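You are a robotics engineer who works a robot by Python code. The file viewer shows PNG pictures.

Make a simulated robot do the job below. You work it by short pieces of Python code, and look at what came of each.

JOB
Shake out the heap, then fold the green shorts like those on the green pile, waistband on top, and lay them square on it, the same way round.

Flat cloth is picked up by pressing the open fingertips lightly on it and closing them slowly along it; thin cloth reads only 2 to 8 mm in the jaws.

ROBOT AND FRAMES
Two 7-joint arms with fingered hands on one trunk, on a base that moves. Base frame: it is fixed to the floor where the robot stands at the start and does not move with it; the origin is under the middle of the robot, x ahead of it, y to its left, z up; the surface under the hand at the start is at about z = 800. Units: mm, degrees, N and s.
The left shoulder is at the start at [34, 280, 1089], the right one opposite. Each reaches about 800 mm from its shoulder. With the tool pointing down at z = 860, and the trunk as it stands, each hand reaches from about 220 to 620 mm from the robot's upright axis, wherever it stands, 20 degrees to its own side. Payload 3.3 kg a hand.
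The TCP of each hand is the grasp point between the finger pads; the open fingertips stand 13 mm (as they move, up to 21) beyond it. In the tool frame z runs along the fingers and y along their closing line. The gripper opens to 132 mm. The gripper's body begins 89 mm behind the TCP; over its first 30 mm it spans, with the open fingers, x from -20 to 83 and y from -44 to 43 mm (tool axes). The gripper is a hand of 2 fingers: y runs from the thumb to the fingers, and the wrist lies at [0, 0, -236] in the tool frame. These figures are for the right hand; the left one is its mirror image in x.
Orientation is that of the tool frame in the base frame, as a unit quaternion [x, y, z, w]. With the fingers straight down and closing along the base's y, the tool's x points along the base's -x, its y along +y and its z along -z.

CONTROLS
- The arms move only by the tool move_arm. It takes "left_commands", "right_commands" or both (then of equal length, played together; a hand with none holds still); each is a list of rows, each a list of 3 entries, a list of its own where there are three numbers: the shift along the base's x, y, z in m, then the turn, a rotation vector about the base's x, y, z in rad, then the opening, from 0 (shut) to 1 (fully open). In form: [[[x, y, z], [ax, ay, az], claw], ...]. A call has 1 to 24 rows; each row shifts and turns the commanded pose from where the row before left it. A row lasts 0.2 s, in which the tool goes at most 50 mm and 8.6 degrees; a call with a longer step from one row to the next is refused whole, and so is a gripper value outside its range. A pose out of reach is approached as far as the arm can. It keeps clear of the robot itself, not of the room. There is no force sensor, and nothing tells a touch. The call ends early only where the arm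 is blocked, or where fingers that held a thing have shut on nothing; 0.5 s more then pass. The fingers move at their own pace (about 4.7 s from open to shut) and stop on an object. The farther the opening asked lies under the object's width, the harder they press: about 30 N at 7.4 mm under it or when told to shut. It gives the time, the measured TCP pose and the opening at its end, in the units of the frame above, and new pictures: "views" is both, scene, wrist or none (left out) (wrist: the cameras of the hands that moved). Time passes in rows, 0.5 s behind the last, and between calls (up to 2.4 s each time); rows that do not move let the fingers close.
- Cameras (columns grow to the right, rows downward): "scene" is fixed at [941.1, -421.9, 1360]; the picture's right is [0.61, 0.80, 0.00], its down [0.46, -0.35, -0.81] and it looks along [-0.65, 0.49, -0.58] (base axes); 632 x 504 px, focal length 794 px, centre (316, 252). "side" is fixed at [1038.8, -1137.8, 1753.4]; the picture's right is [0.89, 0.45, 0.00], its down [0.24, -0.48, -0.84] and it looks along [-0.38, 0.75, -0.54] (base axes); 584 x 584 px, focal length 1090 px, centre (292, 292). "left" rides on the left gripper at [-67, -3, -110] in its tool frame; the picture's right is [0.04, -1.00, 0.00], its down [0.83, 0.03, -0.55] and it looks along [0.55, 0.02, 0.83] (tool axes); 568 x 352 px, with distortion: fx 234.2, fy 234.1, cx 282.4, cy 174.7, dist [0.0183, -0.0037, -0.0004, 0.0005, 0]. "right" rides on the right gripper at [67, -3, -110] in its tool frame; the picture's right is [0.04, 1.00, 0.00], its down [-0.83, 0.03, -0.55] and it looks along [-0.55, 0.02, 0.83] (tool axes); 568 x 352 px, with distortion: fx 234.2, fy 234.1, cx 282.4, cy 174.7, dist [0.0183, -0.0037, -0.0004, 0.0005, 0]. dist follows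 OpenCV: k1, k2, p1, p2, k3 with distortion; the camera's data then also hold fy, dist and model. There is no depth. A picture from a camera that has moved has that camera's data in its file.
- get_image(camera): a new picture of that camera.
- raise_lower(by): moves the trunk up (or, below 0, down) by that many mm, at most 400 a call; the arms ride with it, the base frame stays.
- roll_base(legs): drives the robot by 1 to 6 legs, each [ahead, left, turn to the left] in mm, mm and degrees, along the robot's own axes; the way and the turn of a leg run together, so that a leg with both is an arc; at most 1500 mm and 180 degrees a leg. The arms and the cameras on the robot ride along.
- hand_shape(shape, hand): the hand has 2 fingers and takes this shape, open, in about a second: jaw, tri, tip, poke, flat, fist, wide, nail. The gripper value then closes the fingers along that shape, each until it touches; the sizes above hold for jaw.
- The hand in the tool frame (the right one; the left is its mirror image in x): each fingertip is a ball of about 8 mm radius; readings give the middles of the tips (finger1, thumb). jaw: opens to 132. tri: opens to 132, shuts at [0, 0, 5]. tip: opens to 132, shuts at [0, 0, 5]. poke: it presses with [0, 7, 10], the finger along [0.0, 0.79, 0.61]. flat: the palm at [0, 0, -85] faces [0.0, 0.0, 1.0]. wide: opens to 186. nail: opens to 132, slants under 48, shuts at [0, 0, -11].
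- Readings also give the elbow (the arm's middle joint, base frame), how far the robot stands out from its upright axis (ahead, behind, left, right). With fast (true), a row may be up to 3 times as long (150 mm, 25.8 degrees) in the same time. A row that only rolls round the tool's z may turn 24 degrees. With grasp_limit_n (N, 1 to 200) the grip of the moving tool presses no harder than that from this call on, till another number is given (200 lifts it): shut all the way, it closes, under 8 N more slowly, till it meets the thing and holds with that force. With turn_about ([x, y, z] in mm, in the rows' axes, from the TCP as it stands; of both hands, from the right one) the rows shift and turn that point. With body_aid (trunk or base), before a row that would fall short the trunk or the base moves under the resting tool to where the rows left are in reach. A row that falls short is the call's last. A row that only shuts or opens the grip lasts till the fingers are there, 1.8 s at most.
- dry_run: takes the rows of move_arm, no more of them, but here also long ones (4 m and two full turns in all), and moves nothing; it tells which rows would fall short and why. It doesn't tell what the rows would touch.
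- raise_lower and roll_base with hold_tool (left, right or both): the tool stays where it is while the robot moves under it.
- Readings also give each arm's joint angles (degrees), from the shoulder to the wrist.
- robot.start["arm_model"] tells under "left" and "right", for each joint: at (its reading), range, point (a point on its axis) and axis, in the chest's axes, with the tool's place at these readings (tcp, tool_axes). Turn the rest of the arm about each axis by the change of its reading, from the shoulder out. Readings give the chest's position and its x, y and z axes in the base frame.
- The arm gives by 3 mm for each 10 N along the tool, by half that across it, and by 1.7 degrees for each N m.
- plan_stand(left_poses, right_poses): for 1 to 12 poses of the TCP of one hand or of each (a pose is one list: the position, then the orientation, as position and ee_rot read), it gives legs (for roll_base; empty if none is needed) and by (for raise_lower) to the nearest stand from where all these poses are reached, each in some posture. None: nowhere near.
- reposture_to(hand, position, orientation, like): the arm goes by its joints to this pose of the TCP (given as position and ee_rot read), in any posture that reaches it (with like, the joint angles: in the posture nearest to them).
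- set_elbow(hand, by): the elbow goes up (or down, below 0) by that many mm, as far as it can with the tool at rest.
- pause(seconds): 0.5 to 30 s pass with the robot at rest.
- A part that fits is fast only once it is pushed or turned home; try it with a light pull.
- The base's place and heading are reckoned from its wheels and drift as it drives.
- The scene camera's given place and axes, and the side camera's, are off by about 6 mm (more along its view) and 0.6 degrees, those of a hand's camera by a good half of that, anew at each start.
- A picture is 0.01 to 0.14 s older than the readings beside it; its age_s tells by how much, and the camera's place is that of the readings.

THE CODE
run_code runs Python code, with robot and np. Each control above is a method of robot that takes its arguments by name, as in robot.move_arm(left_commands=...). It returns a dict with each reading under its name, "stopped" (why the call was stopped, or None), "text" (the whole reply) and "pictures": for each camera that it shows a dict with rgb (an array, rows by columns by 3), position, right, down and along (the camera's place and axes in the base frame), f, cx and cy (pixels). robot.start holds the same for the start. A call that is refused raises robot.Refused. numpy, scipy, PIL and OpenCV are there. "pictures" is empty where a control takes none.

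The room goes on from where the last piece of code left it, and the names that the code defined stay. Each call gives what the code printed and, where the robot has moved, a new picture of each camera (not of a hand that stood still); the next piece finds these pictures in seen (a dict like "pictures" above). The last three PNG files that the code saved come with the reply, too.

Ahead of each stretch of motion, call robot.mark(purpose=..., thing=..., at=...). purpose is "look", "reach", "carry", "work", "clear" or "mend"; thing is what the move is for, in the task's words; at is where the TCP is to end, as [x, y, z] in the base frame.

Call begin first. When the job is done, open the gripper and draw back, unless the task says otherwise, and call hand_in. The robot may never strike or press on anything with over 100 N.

Request:
begin()

```text
The code runs in /workdir/runs/start0.
clock: 0.0
left_position: [395.4, 105.7, 1051.6]
left_ee_rot: [0.0, 1.0, 0.001, -0.001]
left_width: 132.0
left_shape: jaw
left_fingertips: [[-0.4, 74.5, 5.0], [-0.1, -74.7, 5.1]]
left_joint angles: [150.6, -3.3, -125.0, 75.6, -72.3, 63.7, -109.6]
left_elbow: [205.0, 240.0, 1323.0]
right_position: [365.8, -184.8, 1030.8]
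right_ee_rot: [0.002, 1.0, 0.0, -0.001]
right_width: 132.0
right_shape: jaw
right_fingertips: [[0.3, 74.3, 5.2], [0.0, -74.2, 5.3]]
right_joint angles: [153.1, 15.5, -122.0, 98.9, -70.0, 53.7, 76.6]
right_elbow: [193.0, -335.0, 1328.0]
trunk travel left (down, up): [-371.0, 389.0]
robot x, y, heading: [2.7, -3.8, -0.2]
stands out: [490.0, 280.0, 340.0, 400.0]
chest position: [17.6, -0.6, 1089.5]
chest axes: [[0.9976, 0.0, -0.0688], [0.0, 1.0, 0.0005], [0.0688, -0.0005, 0.9976]]
at 0 s; pictures: scene, right, left, side
```

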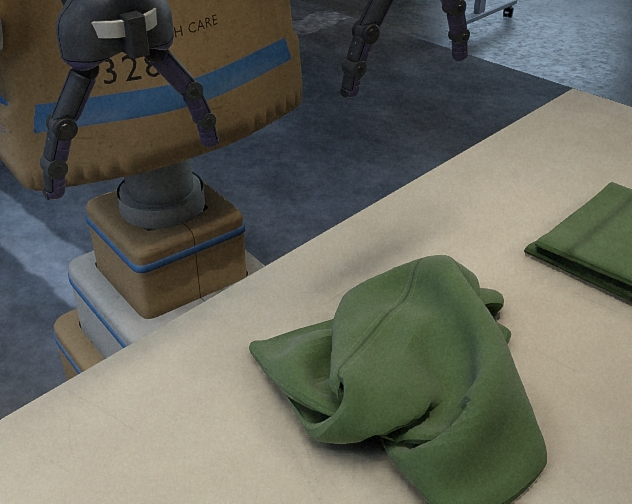

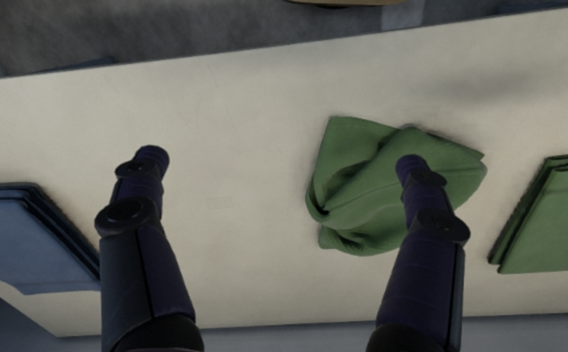

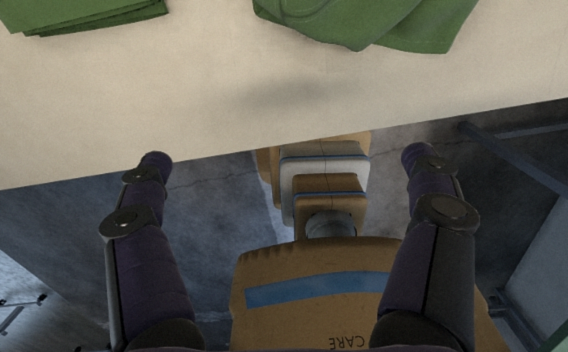

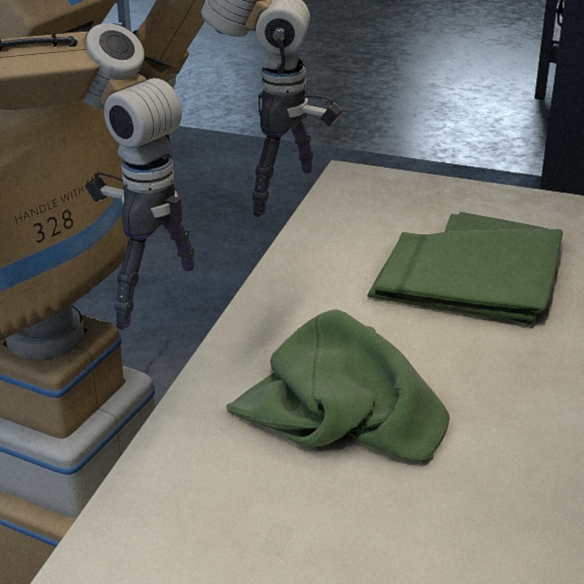

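```python
import cv2, numpy as np, json
from PIL import Image
S=robot.start
print(S.keys())
for k,p in S['pictures'].items():
    print(k,{a:(b if a!='rgb' else b.shape) for a,b in p.items()})
print(S['arm_model'])
def cam(p):
    R=np.array([p['right'],p['down'],p['along']],float)
    return np.array(p['position'],float),R
def proj(p,X):
    X=np.asarray(X,float); C,R=cam(p)
    Y=(X-C)@R.T
    x=Y[...,0]/Y[...,2]; y=Y[...,1]/Y[...,2]
    if 'dist' in p:
        k1,k2,p1,p2,k3=p['dist']; r2=x*x+y*y
        g=1+k1*r2+k2*r2*r2+k3*r2**3
        x,y=x*g+2*p1*x*y+p2*(r2+2*x*x), y*g+p1*(r2+2*y*y)+2*p2*x*y
    u=p['f']*x+p['cx']; v=p.get('fy',p['f'])*y+p['cy']
    u=np.where(Y[...,2]>0,u,-1e4)
    return np.stack([u,v],-1)
def ray(p,uv):
    C,R=cam(p)
    x=(uv[0]-p['cx'])/p['f']; y=(uv[1]-p['cy'])/p.get('fy',p['f'])
    if 'dist' in p:
        K=np.array([[p['f'],0,p['cx']],[0,p.get('fy',p['f']),p['cy']],[0,0,1.]])
        x,y=cv2.undistortPoints(np.array([[uv]],float),K,np.array(p['dist'],float))[0,0]
    d=np.array([x,y,1.])@R
    return C,d/np.linalg.norm(d)
def onz(p,uv,z=800):
    C,d=ray(p,uv); return C+d*(z-C[2])/d[2]
def tri(*obs):
    A=np.zeros((3,3));b=np.zeros(3);rs=[]
    for p,uv in obs:
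        C,d=ray(p,uv);M=np.eye(3)-np.outer(d,d);A+=M;b+=M@C;rs.append((C,M))
    X=np.linalg.solve(A,b)
    return X.round(1),[round(float(np.linalg.norm(M@(X-C))),1) for C,M in rs]
def ortho(p,z=800,xr=(200,1000),yr=(-700,700),s=1.0,grid=True,gain=1.0):
    # up=+x, left=+y
    xs=np.arange(xr[1],xr[0],-1/s); ys=np.arange(yr[1],yr[0],-1/s)
    YY,XX=np.meshgrid(ys,xs)
    uv=proj(p,np.stack([XX,YY,np.full_like(XX,z)],-1)).astype(np.float32)
    im=cv2.remap(np.ascontiguousarray(p['rgb']),uv[...,0],uv[...,1],cv2.INTER_CUBIC)
    im=np.clip(im.astype(float)*gain,0,255).astype(np.uint8)
    if grid:
        ov=im.copy()
        for x in range(int(np.ceil(xr[0]/50)*50),xr[1]+1,50):
            r=int((xr[1]-x)*s); cv2.line(ov,(0,r),(im.shape[1],r),(255,255,0) if x%100==0 else (150,150,150),1)
        for y in range(int(np.ceil(yr[0]/50)*50),yr[1]+1,50):
            c=int((yr[1]-y)*s); cv2.line(ov,(c,0),(c,im.shape[0]),(255,255,0) if y%100==0 else (150,150,150),1)
        im=cv2.addWeighted(im,0.75,ov,0.25,0)
        for x in range(int(np.ceil(xr[0]/100)*100),xr[1]+1,100):
            cv2.putText(im,str(x),(2,int((xr[1]-x)*s)-2),0,0.45,(255,0,0),1)
        for y in range(int(np.ceil(yr[0]/100)*100),yr[1]+1,100):
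            cv2.putText(im,str(y),(int((yr[1]-y)*s)+2,12),0,0.45,(255,0,0),1)
    return im
def save(n,im): Image.fromarray(im).save(n)
def crop(p,box,k=3,gain=1.0):
    x0,y0,x1,y1=box
    im=cv2.resize(np.ascontiguousarray(p['rgb'][y0:y1,x0:x1]),None,fx=k,fy=k,interpolation=cv2.INTER_CUBIC)
    return np.clip(im.astype(float)*gain,0,255).astype(np.uint8)
P0=S['pictures']
save('o_side.png',ortho(P0['side'],xr=(200,1100),yr=(-600,900)))
save('o_right.png',ortho(P0['right'],xr=(200,1100),yr=(-900,600),gain=1.3))
save('pile.png',crop(P0['side'],(350,190,584,345),5,1.4))
```

```text
dict_keys(['stopped', 'text', 'clock', 'left_position', 'left_ee_rot', 'left_width', 'left_shape', 'left_fingertips', 'left_joint angles', 'left_elbow', 'right_position', 'right_ee_rot', 'right_width', 'right_shape', 'right_fingertips', 'right_joint angles', 'right_elbow', 'trunk travel left (down, up)', 'robot x, y, heading', 'stands out', 'chest position', 'chest axes', 'pictures', 'arm_model'])
scene {'position': array([ 941.1, -421.9, 1360. ]), 'right': array([0.6054, 0.7959, 0.    ]), 'down': array([ 0.4648, -0.3536, -0.8117]), 'along': array([-0.646 ,  0.4914, -0.584 ]), 'f': 794.0, 'cx': 316.0, 'cy': 252.0, 'age_s': 0.081, 'rgb': (504, 632, 3)}
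right {'position': array([ 298.8, -187.3, 1141.4]), 'right': array([-0.0402,  0.9992, -0.0018]), 'down': array([0.8332, 0.0345, 0.552 ]), 'along': array([ 0.5515,  0.0207, -0.8339]), 'f': 234.2, 'cx': 282.4, 'cy': 174.7, 'fy': 234.1, 'dist': array([ 0.0183, -0.0037, -0.0004,  0.0005,  0.    ]), 'model': 'radial', 'age_s': 0.033, 'rgb': (352, 568, 3)}
left {'position': array([ 462.9,  102.9, 1161.9]), 'right': array([-3.970e-02, -9.992e-01,  1.000e-04]), 'down': array([-0.8322,  0.0332,  0.5535]), 'along': array([-0.553 ,  0.0219, -0.8328]), 'f': 234.2, 'cx': 282.4, 'cy': 174.7, 'fy': 234.1, 'dist': array([ 0.0183, -0.0037, -0.0004,  0.0005,  0.    ]), 'model': 'radial', 'age_s': 0.029, 'rgb': (352, 568, 3)}
side {'position': array([ 1038.8, -1137.8,  1753.4]), 'right': array([0.8921, 0.4519, 0.    ]), 'down': array([ 0.2427, -0.4791, -0.8436]), 'along': array([-0.3812,  0.7525, -0.537 ]), 'f': 1089.8, 'cx': 292.0, 'cy': 292.0, 'age_s': 0.048, 'rgb': (584, 584, 3)}
{'left': {'at': [150.6, -3.33, -125.02, 75.59, -72.34, 63.73, -109.64], 'range': [[-66.0, 170.0], [-23.0, 147.0], [-147.0, 147.0], [2.0, 144.0], [-84.0, 84.0], [-115.0, 115.0], [-172.0, 172.0]], 'point': [[16.0, 214.7, 0.6], [16.0, 280.8, 0.6], [58.5, 275.8, 76.7], [171.3, 240.9, 245.3], [296.9, 85.4, 252.9], [358.8, 106.7, 225.9], [362.7, 106.7, 171.0]], 'axis': [[0.0, -1.0, 0.0005], [-0.873, 0.0003, 0.4877], [-0.4869, 0.0577, -0.8715], [0.7312, 0.5727, -0.3706], [-0.3526, -0.1477, -0.924], [-0.3346, 0.9421, -0.0229], [-0.0705, -0.0008, 0.9975]], 'slides': [False, False, False, False, False, False, False], 'tcp': [375.4, 106.9, -9.9], 'tool_axes': [[-0.9975, 0.0008, -0.0705], [0.0007, 1.0, 0.0008], [0.0705, 0.0008, -0.9975]]}, 'right': {'at': [153.05, 15.51, -121.99, 98.86, -69.98, 53.73, 76.6], 'range': [[-66.0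, 170.0], [-23.0, 147.0], [-147.0, 147.0], [2.0, 144.0], [-84.0, 84.0], [-115.0, 115.0], [-172.0, 172.0]], 'point': [[16.0, -213.6, 0.9], [16.0, -279.6, 0.9], [53.8, -303.0, 76.1], [158.5, -334.2, 250.5], [272.5, -170.1, 241.1], [330.7, -183.5, 203.2], [334.6, -183.6, 148.4]], 'axis': [[0.0, -1.0, 0.0005], [0.893, -0.0003, -0.45], [0.4336, -0.2669, 0.8607], [-0.6937, 0.5108, 0.5079], [0.5169, -0.1379, 0.8448], [0.2338, 0.9722, 0.0156], [0.0704, -0.0009, -0.9975]], 'slides': [False, False, False, False, False, False, False], 'tcp': [347.4, -183.7, -32.5], 'tool_axes': [[-0.9975, 0.0026, -0.0704], [0.0027, 1.0, -0.0007], [0.0704, -0.0009, -0.9975]]}}
at 0 s; pictures: o_side.png, o_right.png, pile.png
```

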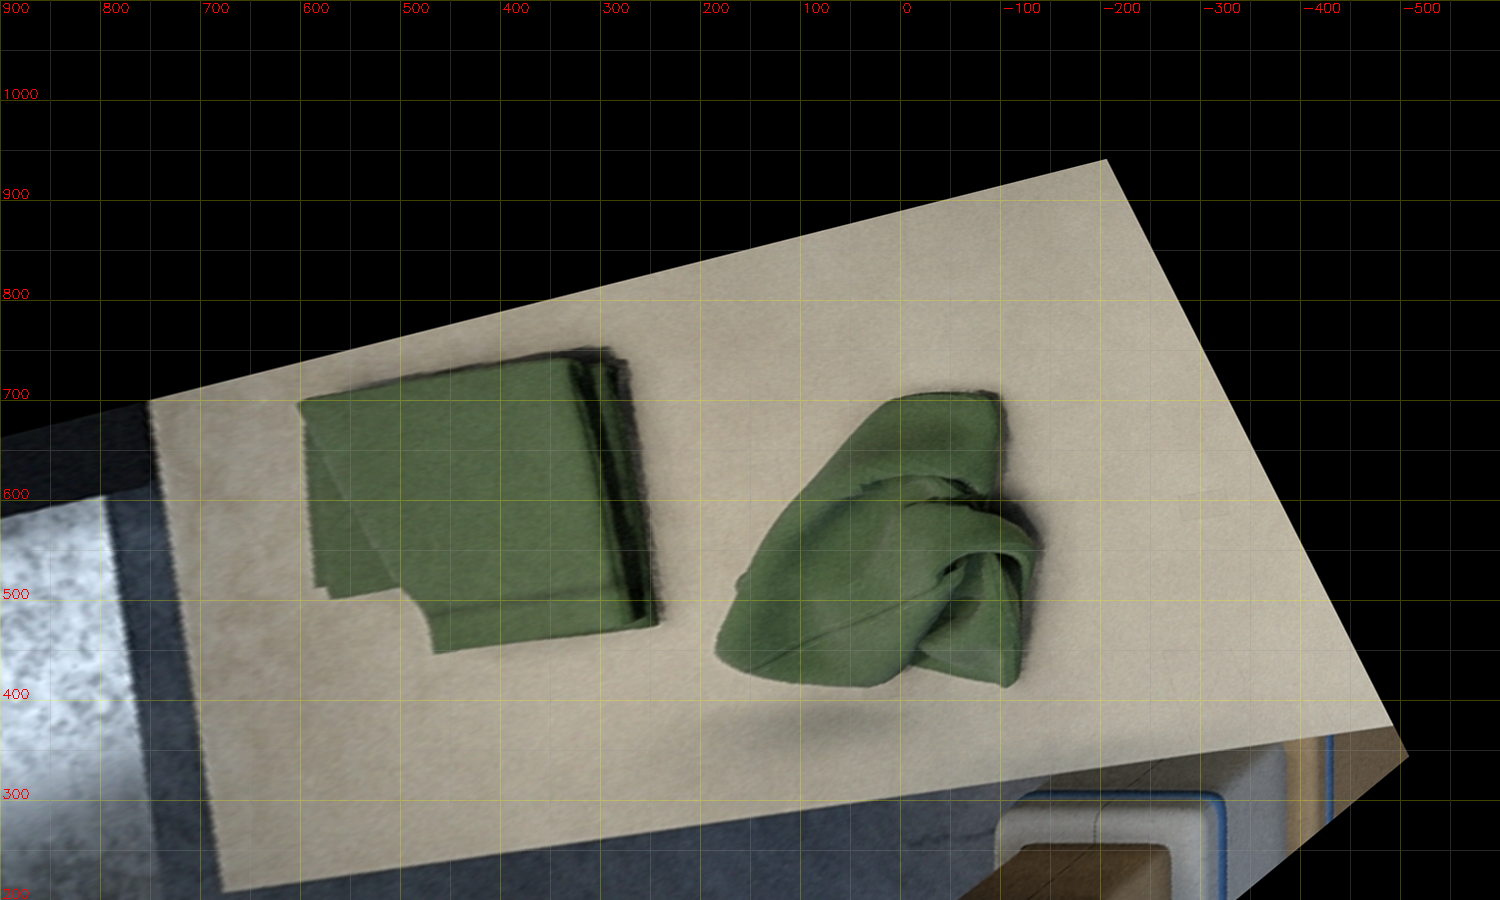

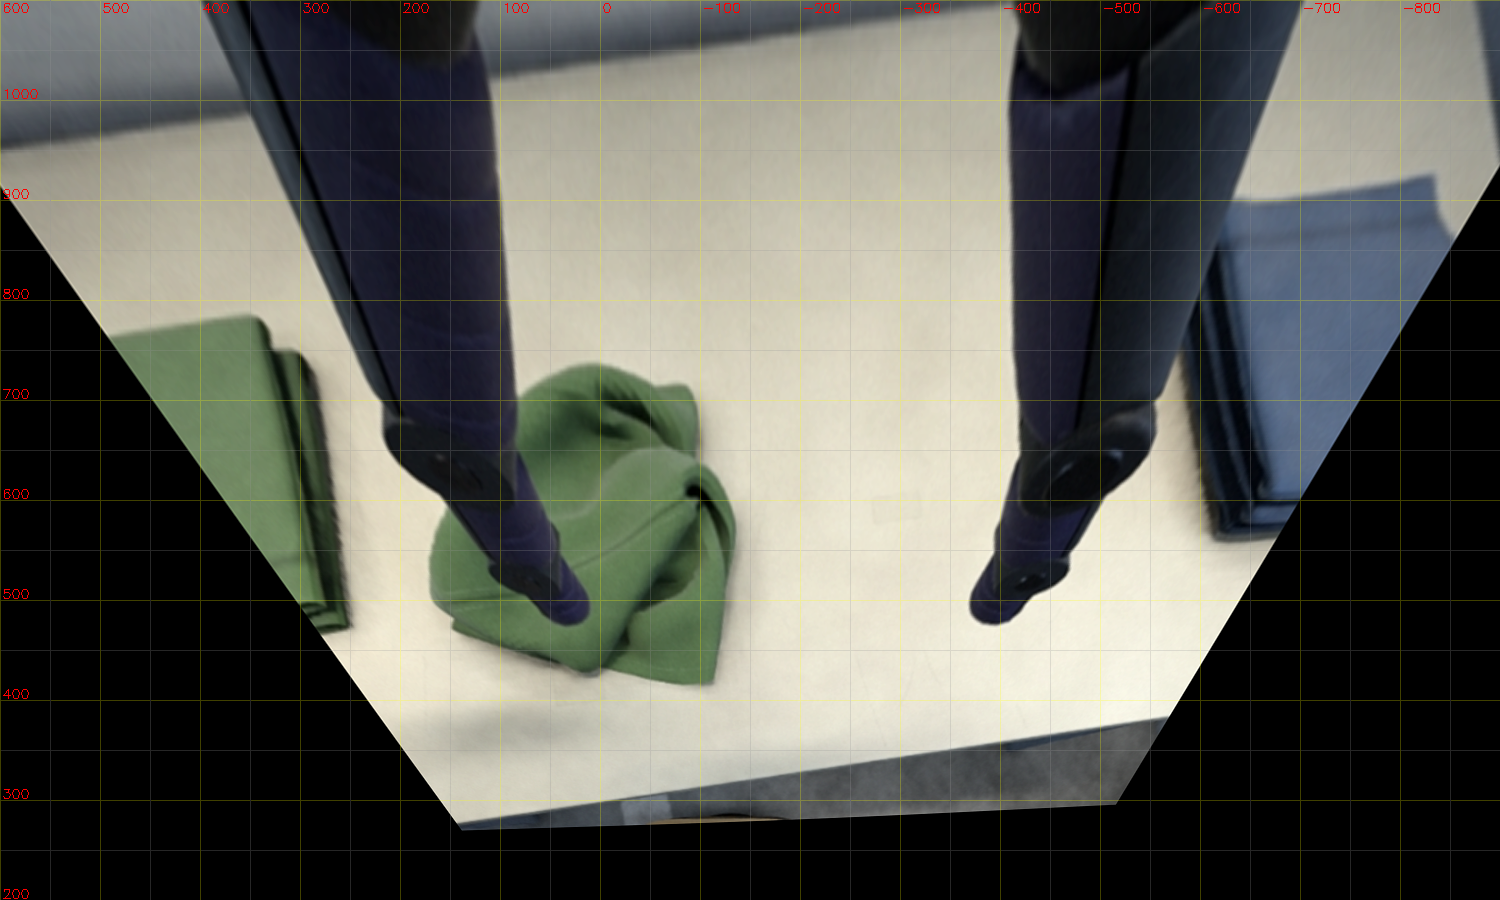

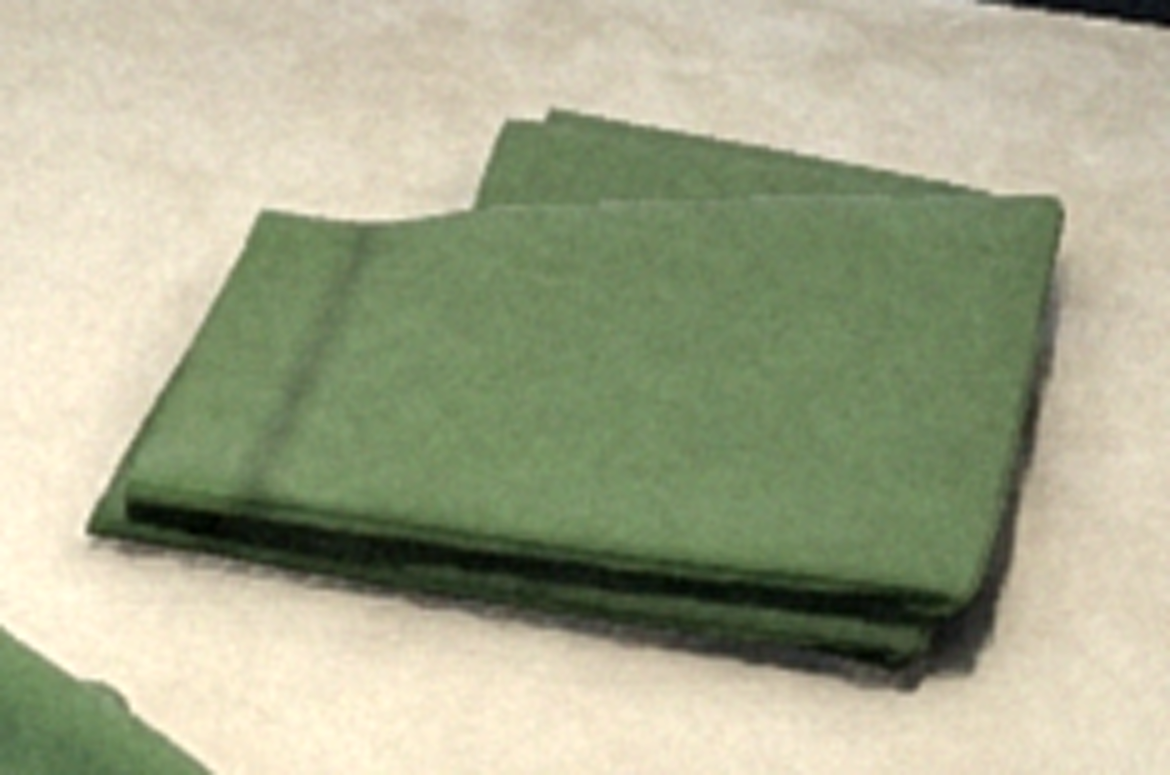

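```python
def avg(c,n=6):
    ps=[robot.get_image(camera=c)['pictures'][c] for i in range(n)]
    p=dict(ps[-1]); p['rgb']=np.mean([q['rgb'].astype(float) for q in ps],0).round().astype(np.uint8); return p
A0={c:avg(c) for c in ['scene','side','left','right']}
save('a.png',crop(A0['scene'],(230,160,632,504),3,1.6))
save('b.png',crop(A0['side'],(210,290,470,480),5,1.5))
save('c.png',np.vstack([crop(A0['left'],(0,0,568,100),3,1.8),cv2.resize(crop(A0['right'],(284,90,568,300),6,1.8),(1704,1260))]))
```

```text
at 0 s; pictures: a.png, b.png, c.png
```

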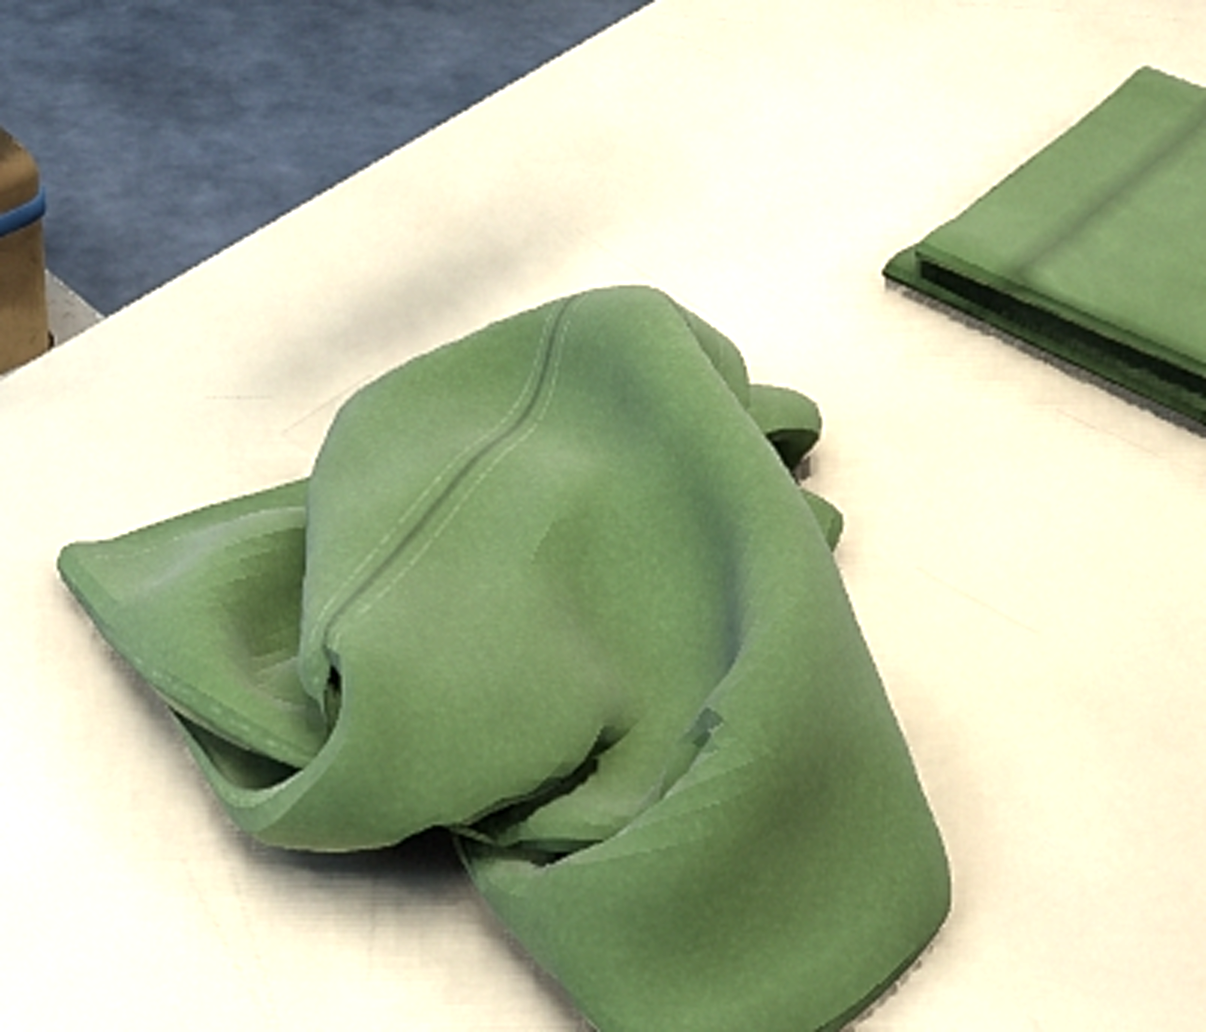

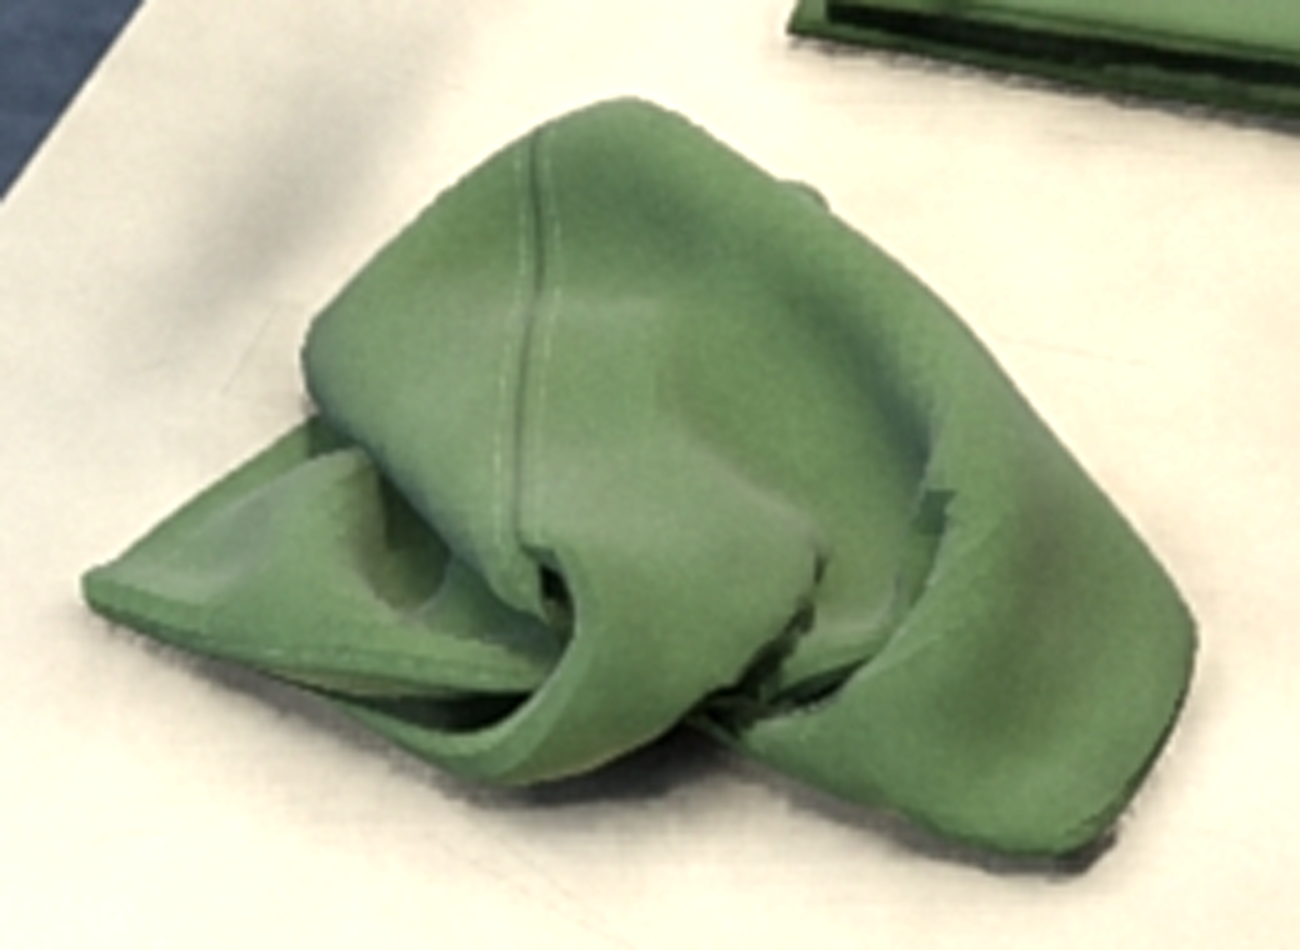

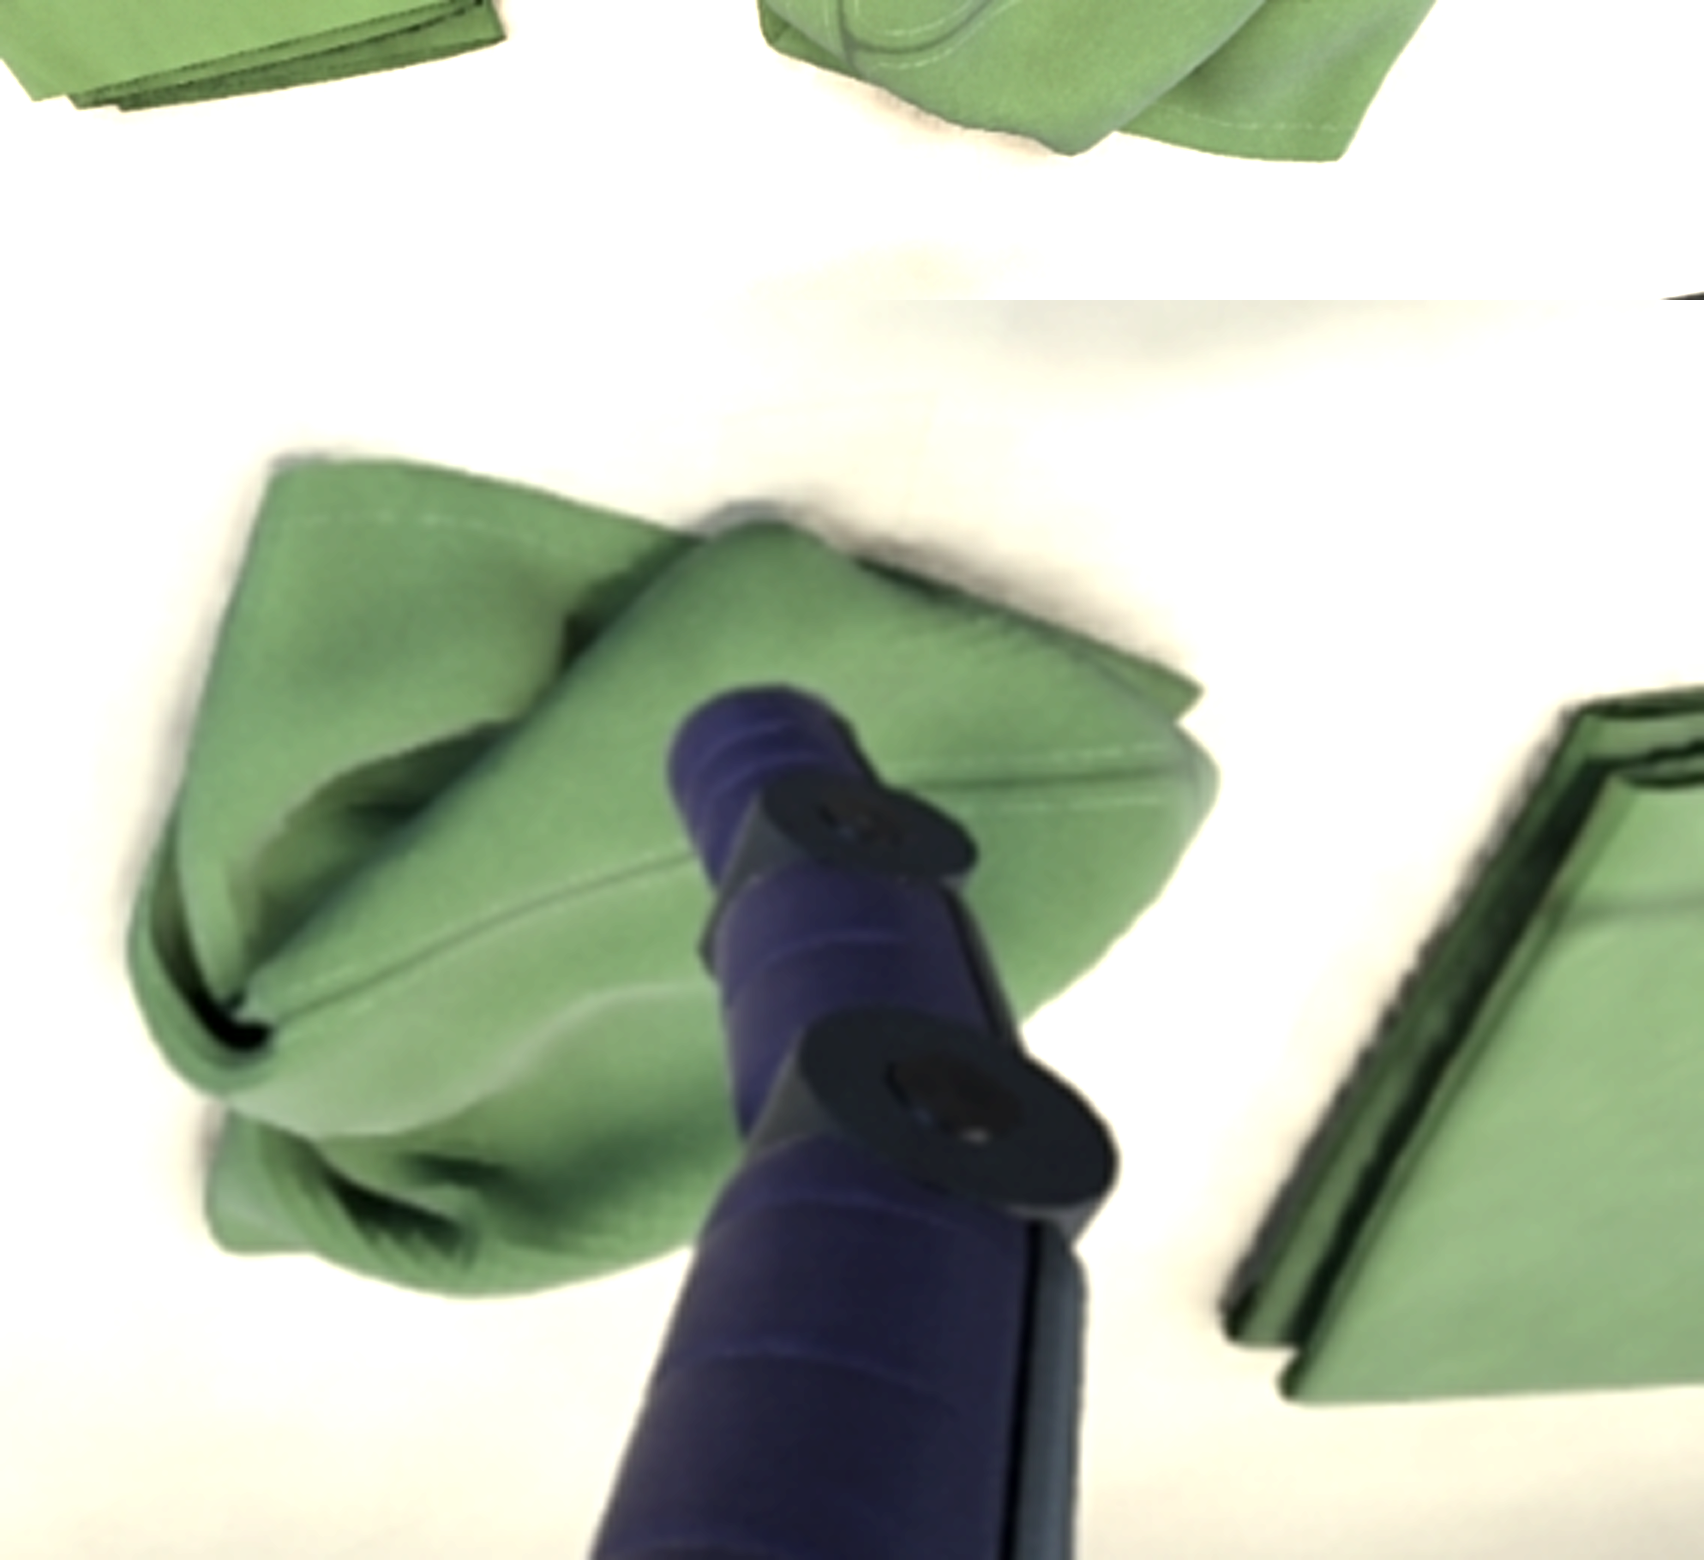

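```python
save('a.png',np.vstack([crop(A0['left'],(235,0,495,70),6,1.5),crop(A0['left'],(0,0,260,70),6,1.5)]))
save('b.png',crop(A0['side'],(350,190,584,345),6,1.5))
save('c.png',crop(A0['right'],(0,160,142,310),8,2.0))
sc,sd,L,R=A0['scene'],A0['side'],A0['left'],A0['right']
f=lambda b,k,u,v:(b[0]+(u+.5)/k-.5,b[1]+(v+.5)/k-.5)
bs=(230,160);bd=(210,290)
print('hem corner',tri((sc,f(bs,3,62,560)),(sd,f(bd,5,85,585)),(R,f((284,90),6,275,462-300)),(L,f((0,0),3,1340,160))))
print('crotch',tri((sc,f(bs,3,330,650)),(sd,f(bd,5,522,542)),(R,f((284,90),6,270,1025-300))))
print('pile low corner',tri((sc,f(bs,3,885,272)),(sd,f((350,190),5,88,530)),(R,f((284,90),6,1572,708-300)),(L,f((0,0),3,505,38))))
print('pile top corner',tri((sc,f(bs,3,918,245)),(sd,f((350,190),5,128,490)),(R,f((284,90),6,1615,778-300))))
print('pile top waist outer',tri((sc,f(bs,3,1145,67)),(sd,f((350,190),5,262,211)),(L,f((0,0),3,35,99))))
print('pile far top',tri((sd,f((350,190),5,965,600)),(R,f((284,90),6,1295,1395-300))))
print('table corner',tri((sc,(571,88)),(sd,(331,160))))
```

```text
hem corner (array([ 416.5, -112.8,  805.1]), [4.2, 1.9, 1.3, 3.7])
crotch (array([ 549.9, -102.4,  859.7]), [3.7, 3.0, 1.5])
pile low corner (array([473.8, 248.2, 800.1]), [2.8, 2.7, 1.2, 1.3])
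pile top corner (array([484.9, 252.5, 817. ]), [3.0, 3.4, 0.4])
pile top waist outer (array([458.5, 434.4, 821.8]), [2.1, 2.9, 1.2])
pile far top (array([746.4, 305.5, 820.6]), [3.0, 3.0])
table corner (array([210.5, 671.4, 803.4]), [1.4, 1.4])
at 0 s; pictures: a.png, b.png, c.png
```

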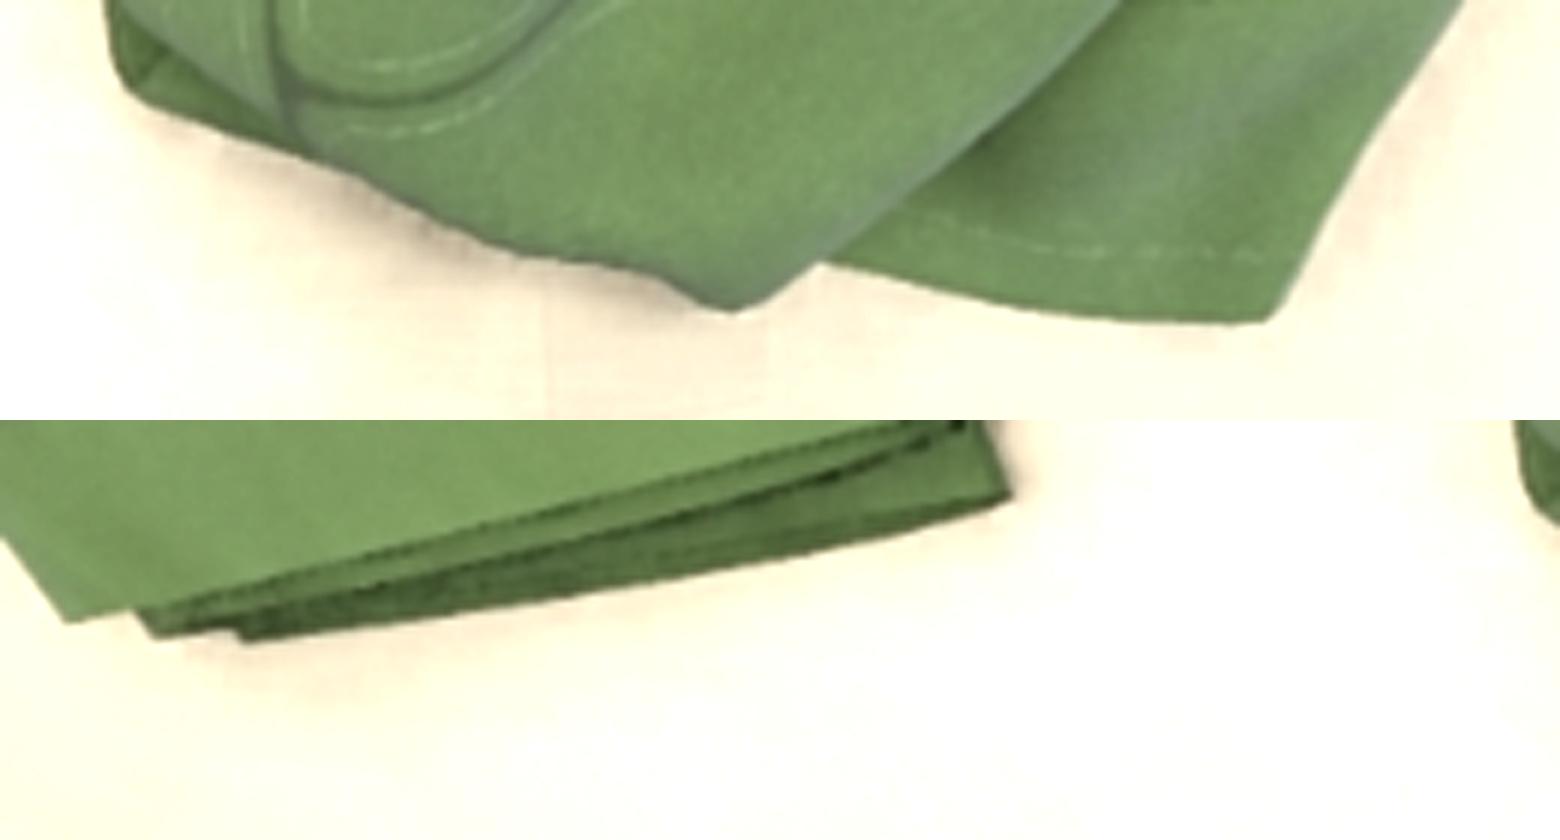

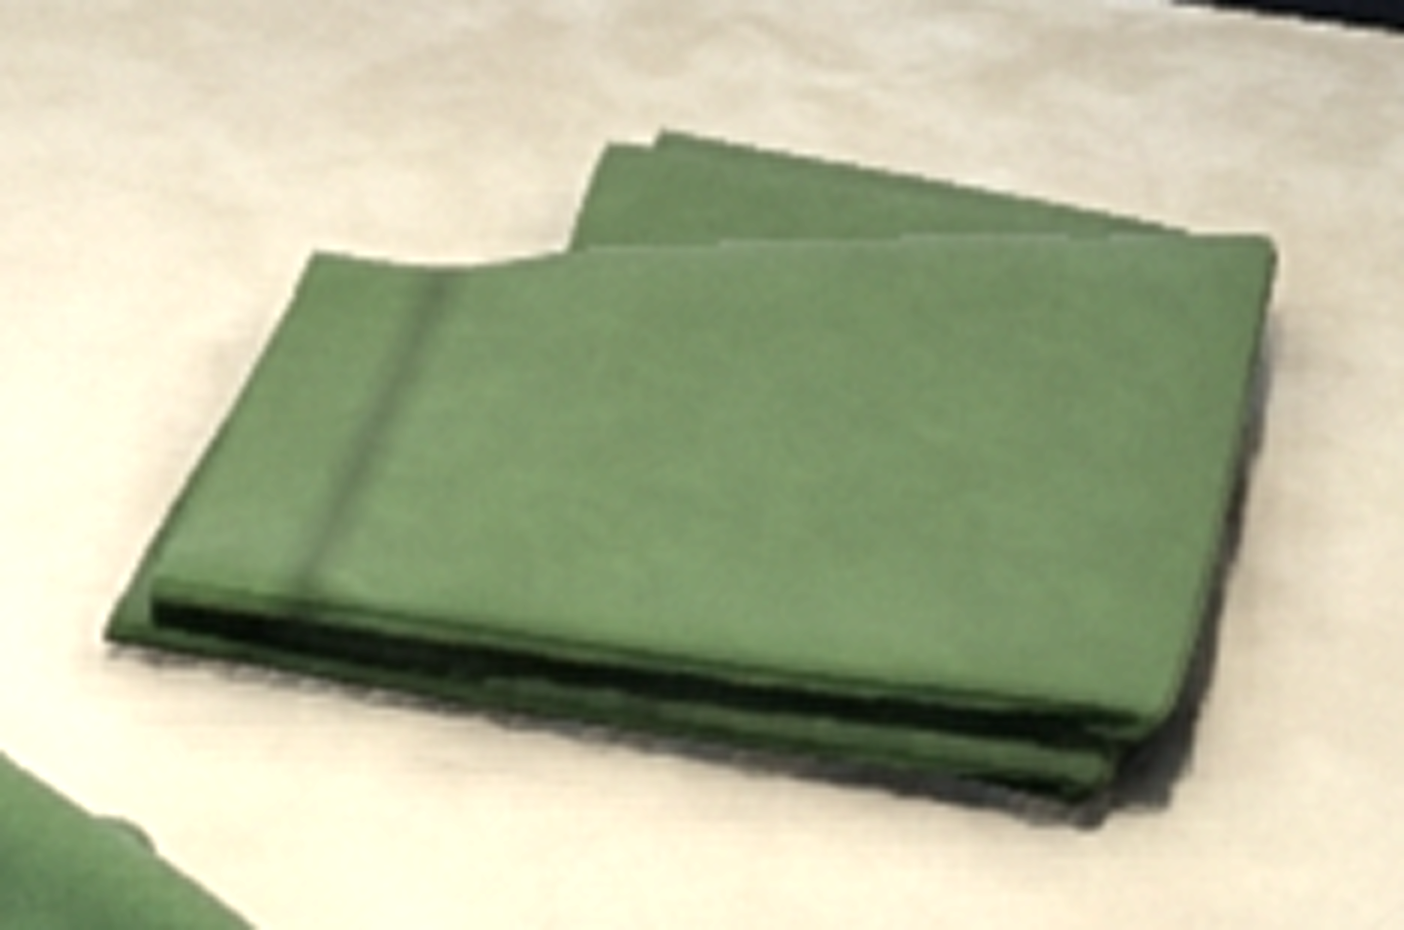

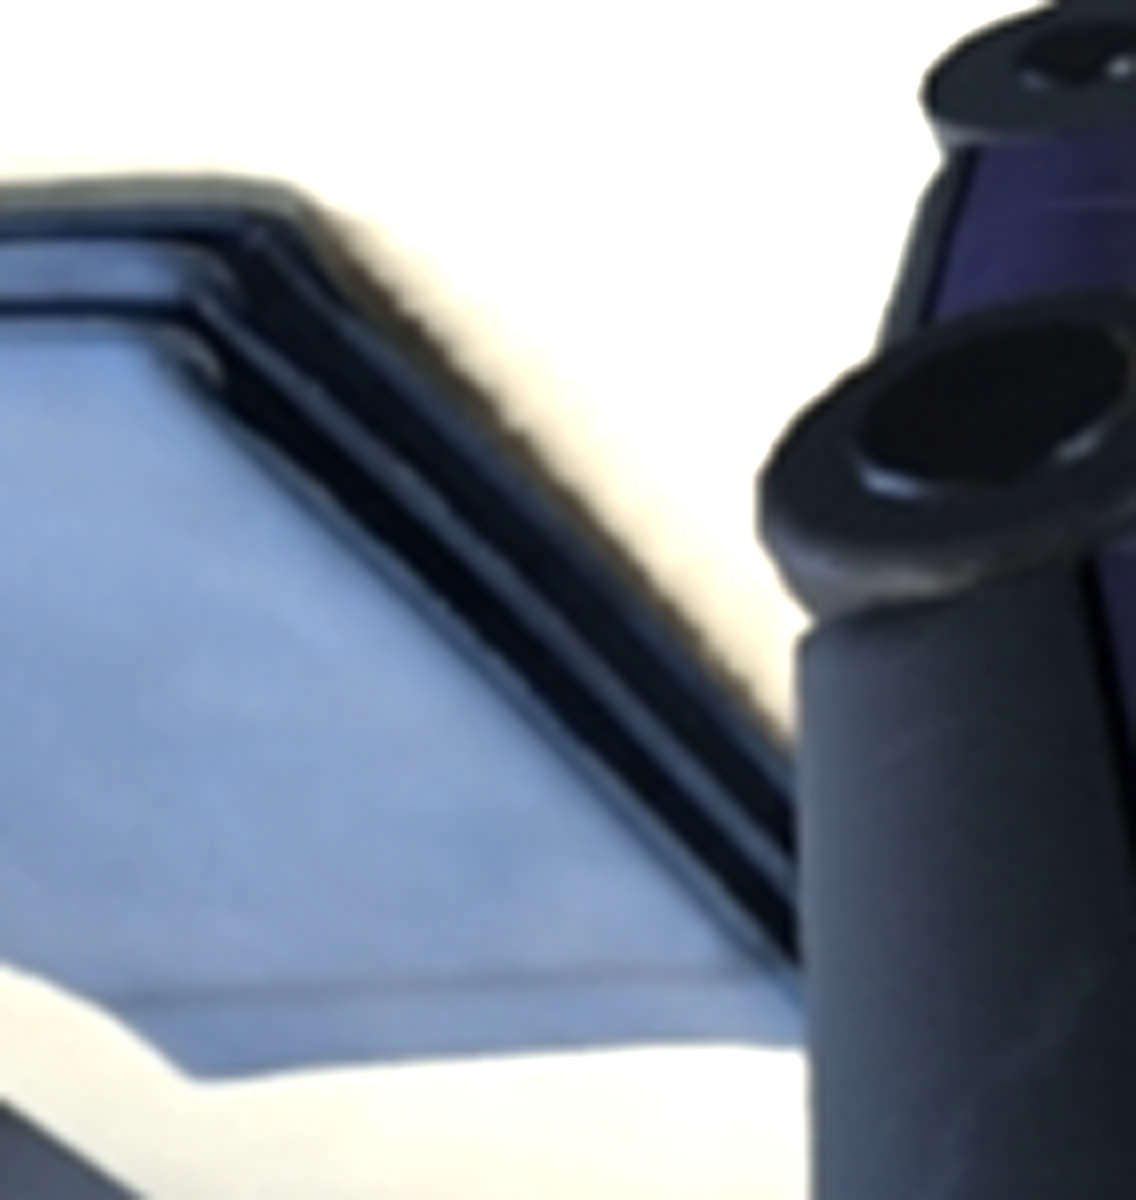

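```python
from scipy.spatial.transform import Rotation as Rot, Slerp
save('a.png',crop(A0['left'],(0,0,568,352),2,1.8))
save('b.png',ortho(A0['left'],z=0,xr=(-900,600),yr=(-1500,1500),s=0.5,gain=2.0))
save('c.png',ortho(A0['scene'],xr=(200,1000),yr=(-700,700)))
print('brown box top front corners',tri((sc,(142,262)),(sd,(60,385))),tri((sc,(243,217)),(sd,(122,328))))
print('junction',tri((L,f((235,0),6,285,92)),(R,f((284,90),6,1185,768-300))))
print('heap top',tri((sc,f(bs,3,585,293)),(sd,f(bd,5,545,127))))
def TR(yaw=0,tilt=0,roll=0):
    # tool down (x=-X,y=+Y); tilt>0: fingers point toward +X (before the yaw); roll about own z first
    return Rot.from_euler('z',yaw,degrees=True)*Rot.from_euler('y',-tilt,degrees=True)*Rot.from_euler('z',roll,degrees=True)*Rot.from_quat([0,1,0,0])
for x in (650,700,750,800,850):
  for t in (0,30,45):
    r=robot.plan_stand(left_poses=[[x,100,810]+list(TR(0,t).as_quat())])
    print(x,t,r['text'][:200].replace('\n',' | '))
```

```text
brown box top front corners (array([ 91.1, -78.3, 705.7]), [0.6, 0.6]) (array([ 99.5,  83.4, 719.5]), [1.4, 1.4])
junction (array([465.7, 103.1, 852.8]), [0.1, 0.1])
heap top (array([459.8,  92.2, 850.3]), [2.4, 2.4])
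650 0 legs: [[225.0, -75.0, 0.0]] | by: 0.0
650 30 legs: [[75.0, -75.0, 0.0]] | by: 0.0
650 45 legs: [[75.0, 0.0, 0.0]] | by: 0.0
700 0 legs: [[225.0, -150.0, 0.0]] | by: 0.0
700 30 legs: [[150.0, 0.0, 0.0]] | by: 0.0
700 45 legs: [[75.0, -75.0, 0.0]] | by: 0.0
750 0 legs: [[225.0, -75.0, 0.0], [0.0, 0.0, -15.0]] | by: 0.0
750 30 legs: [[225.0, -75.0, 0.0]] | by: 0.0
750 45 legs: [[150.0, -75.0, 0.0]] | by: 0.0
800 0 legs: [[225.0, -75.0, 0.0], [0.0, 0.0, -30.0]] | by: 0.0
800 30 legs: [[225.0, -75.0, 0.0]] | by: 0.0
800 45 legs: [[225.0, -75.0, 0.0]] | by: 0.0
850 0 legs: [[225.0, -75.0, 0.0], [0.0, 0.0, -30.0]] | by: 0.0
850 30 legs: [[225.0, -75.0, 0.0], [0.0, 0.0, -15.0]] | by: 0.0
850 45 legs: [[225.0, -75.0, 0.0]] | by: 0.0
at 0 s; pictures: scene, side, a.png, b.png, c.png
```

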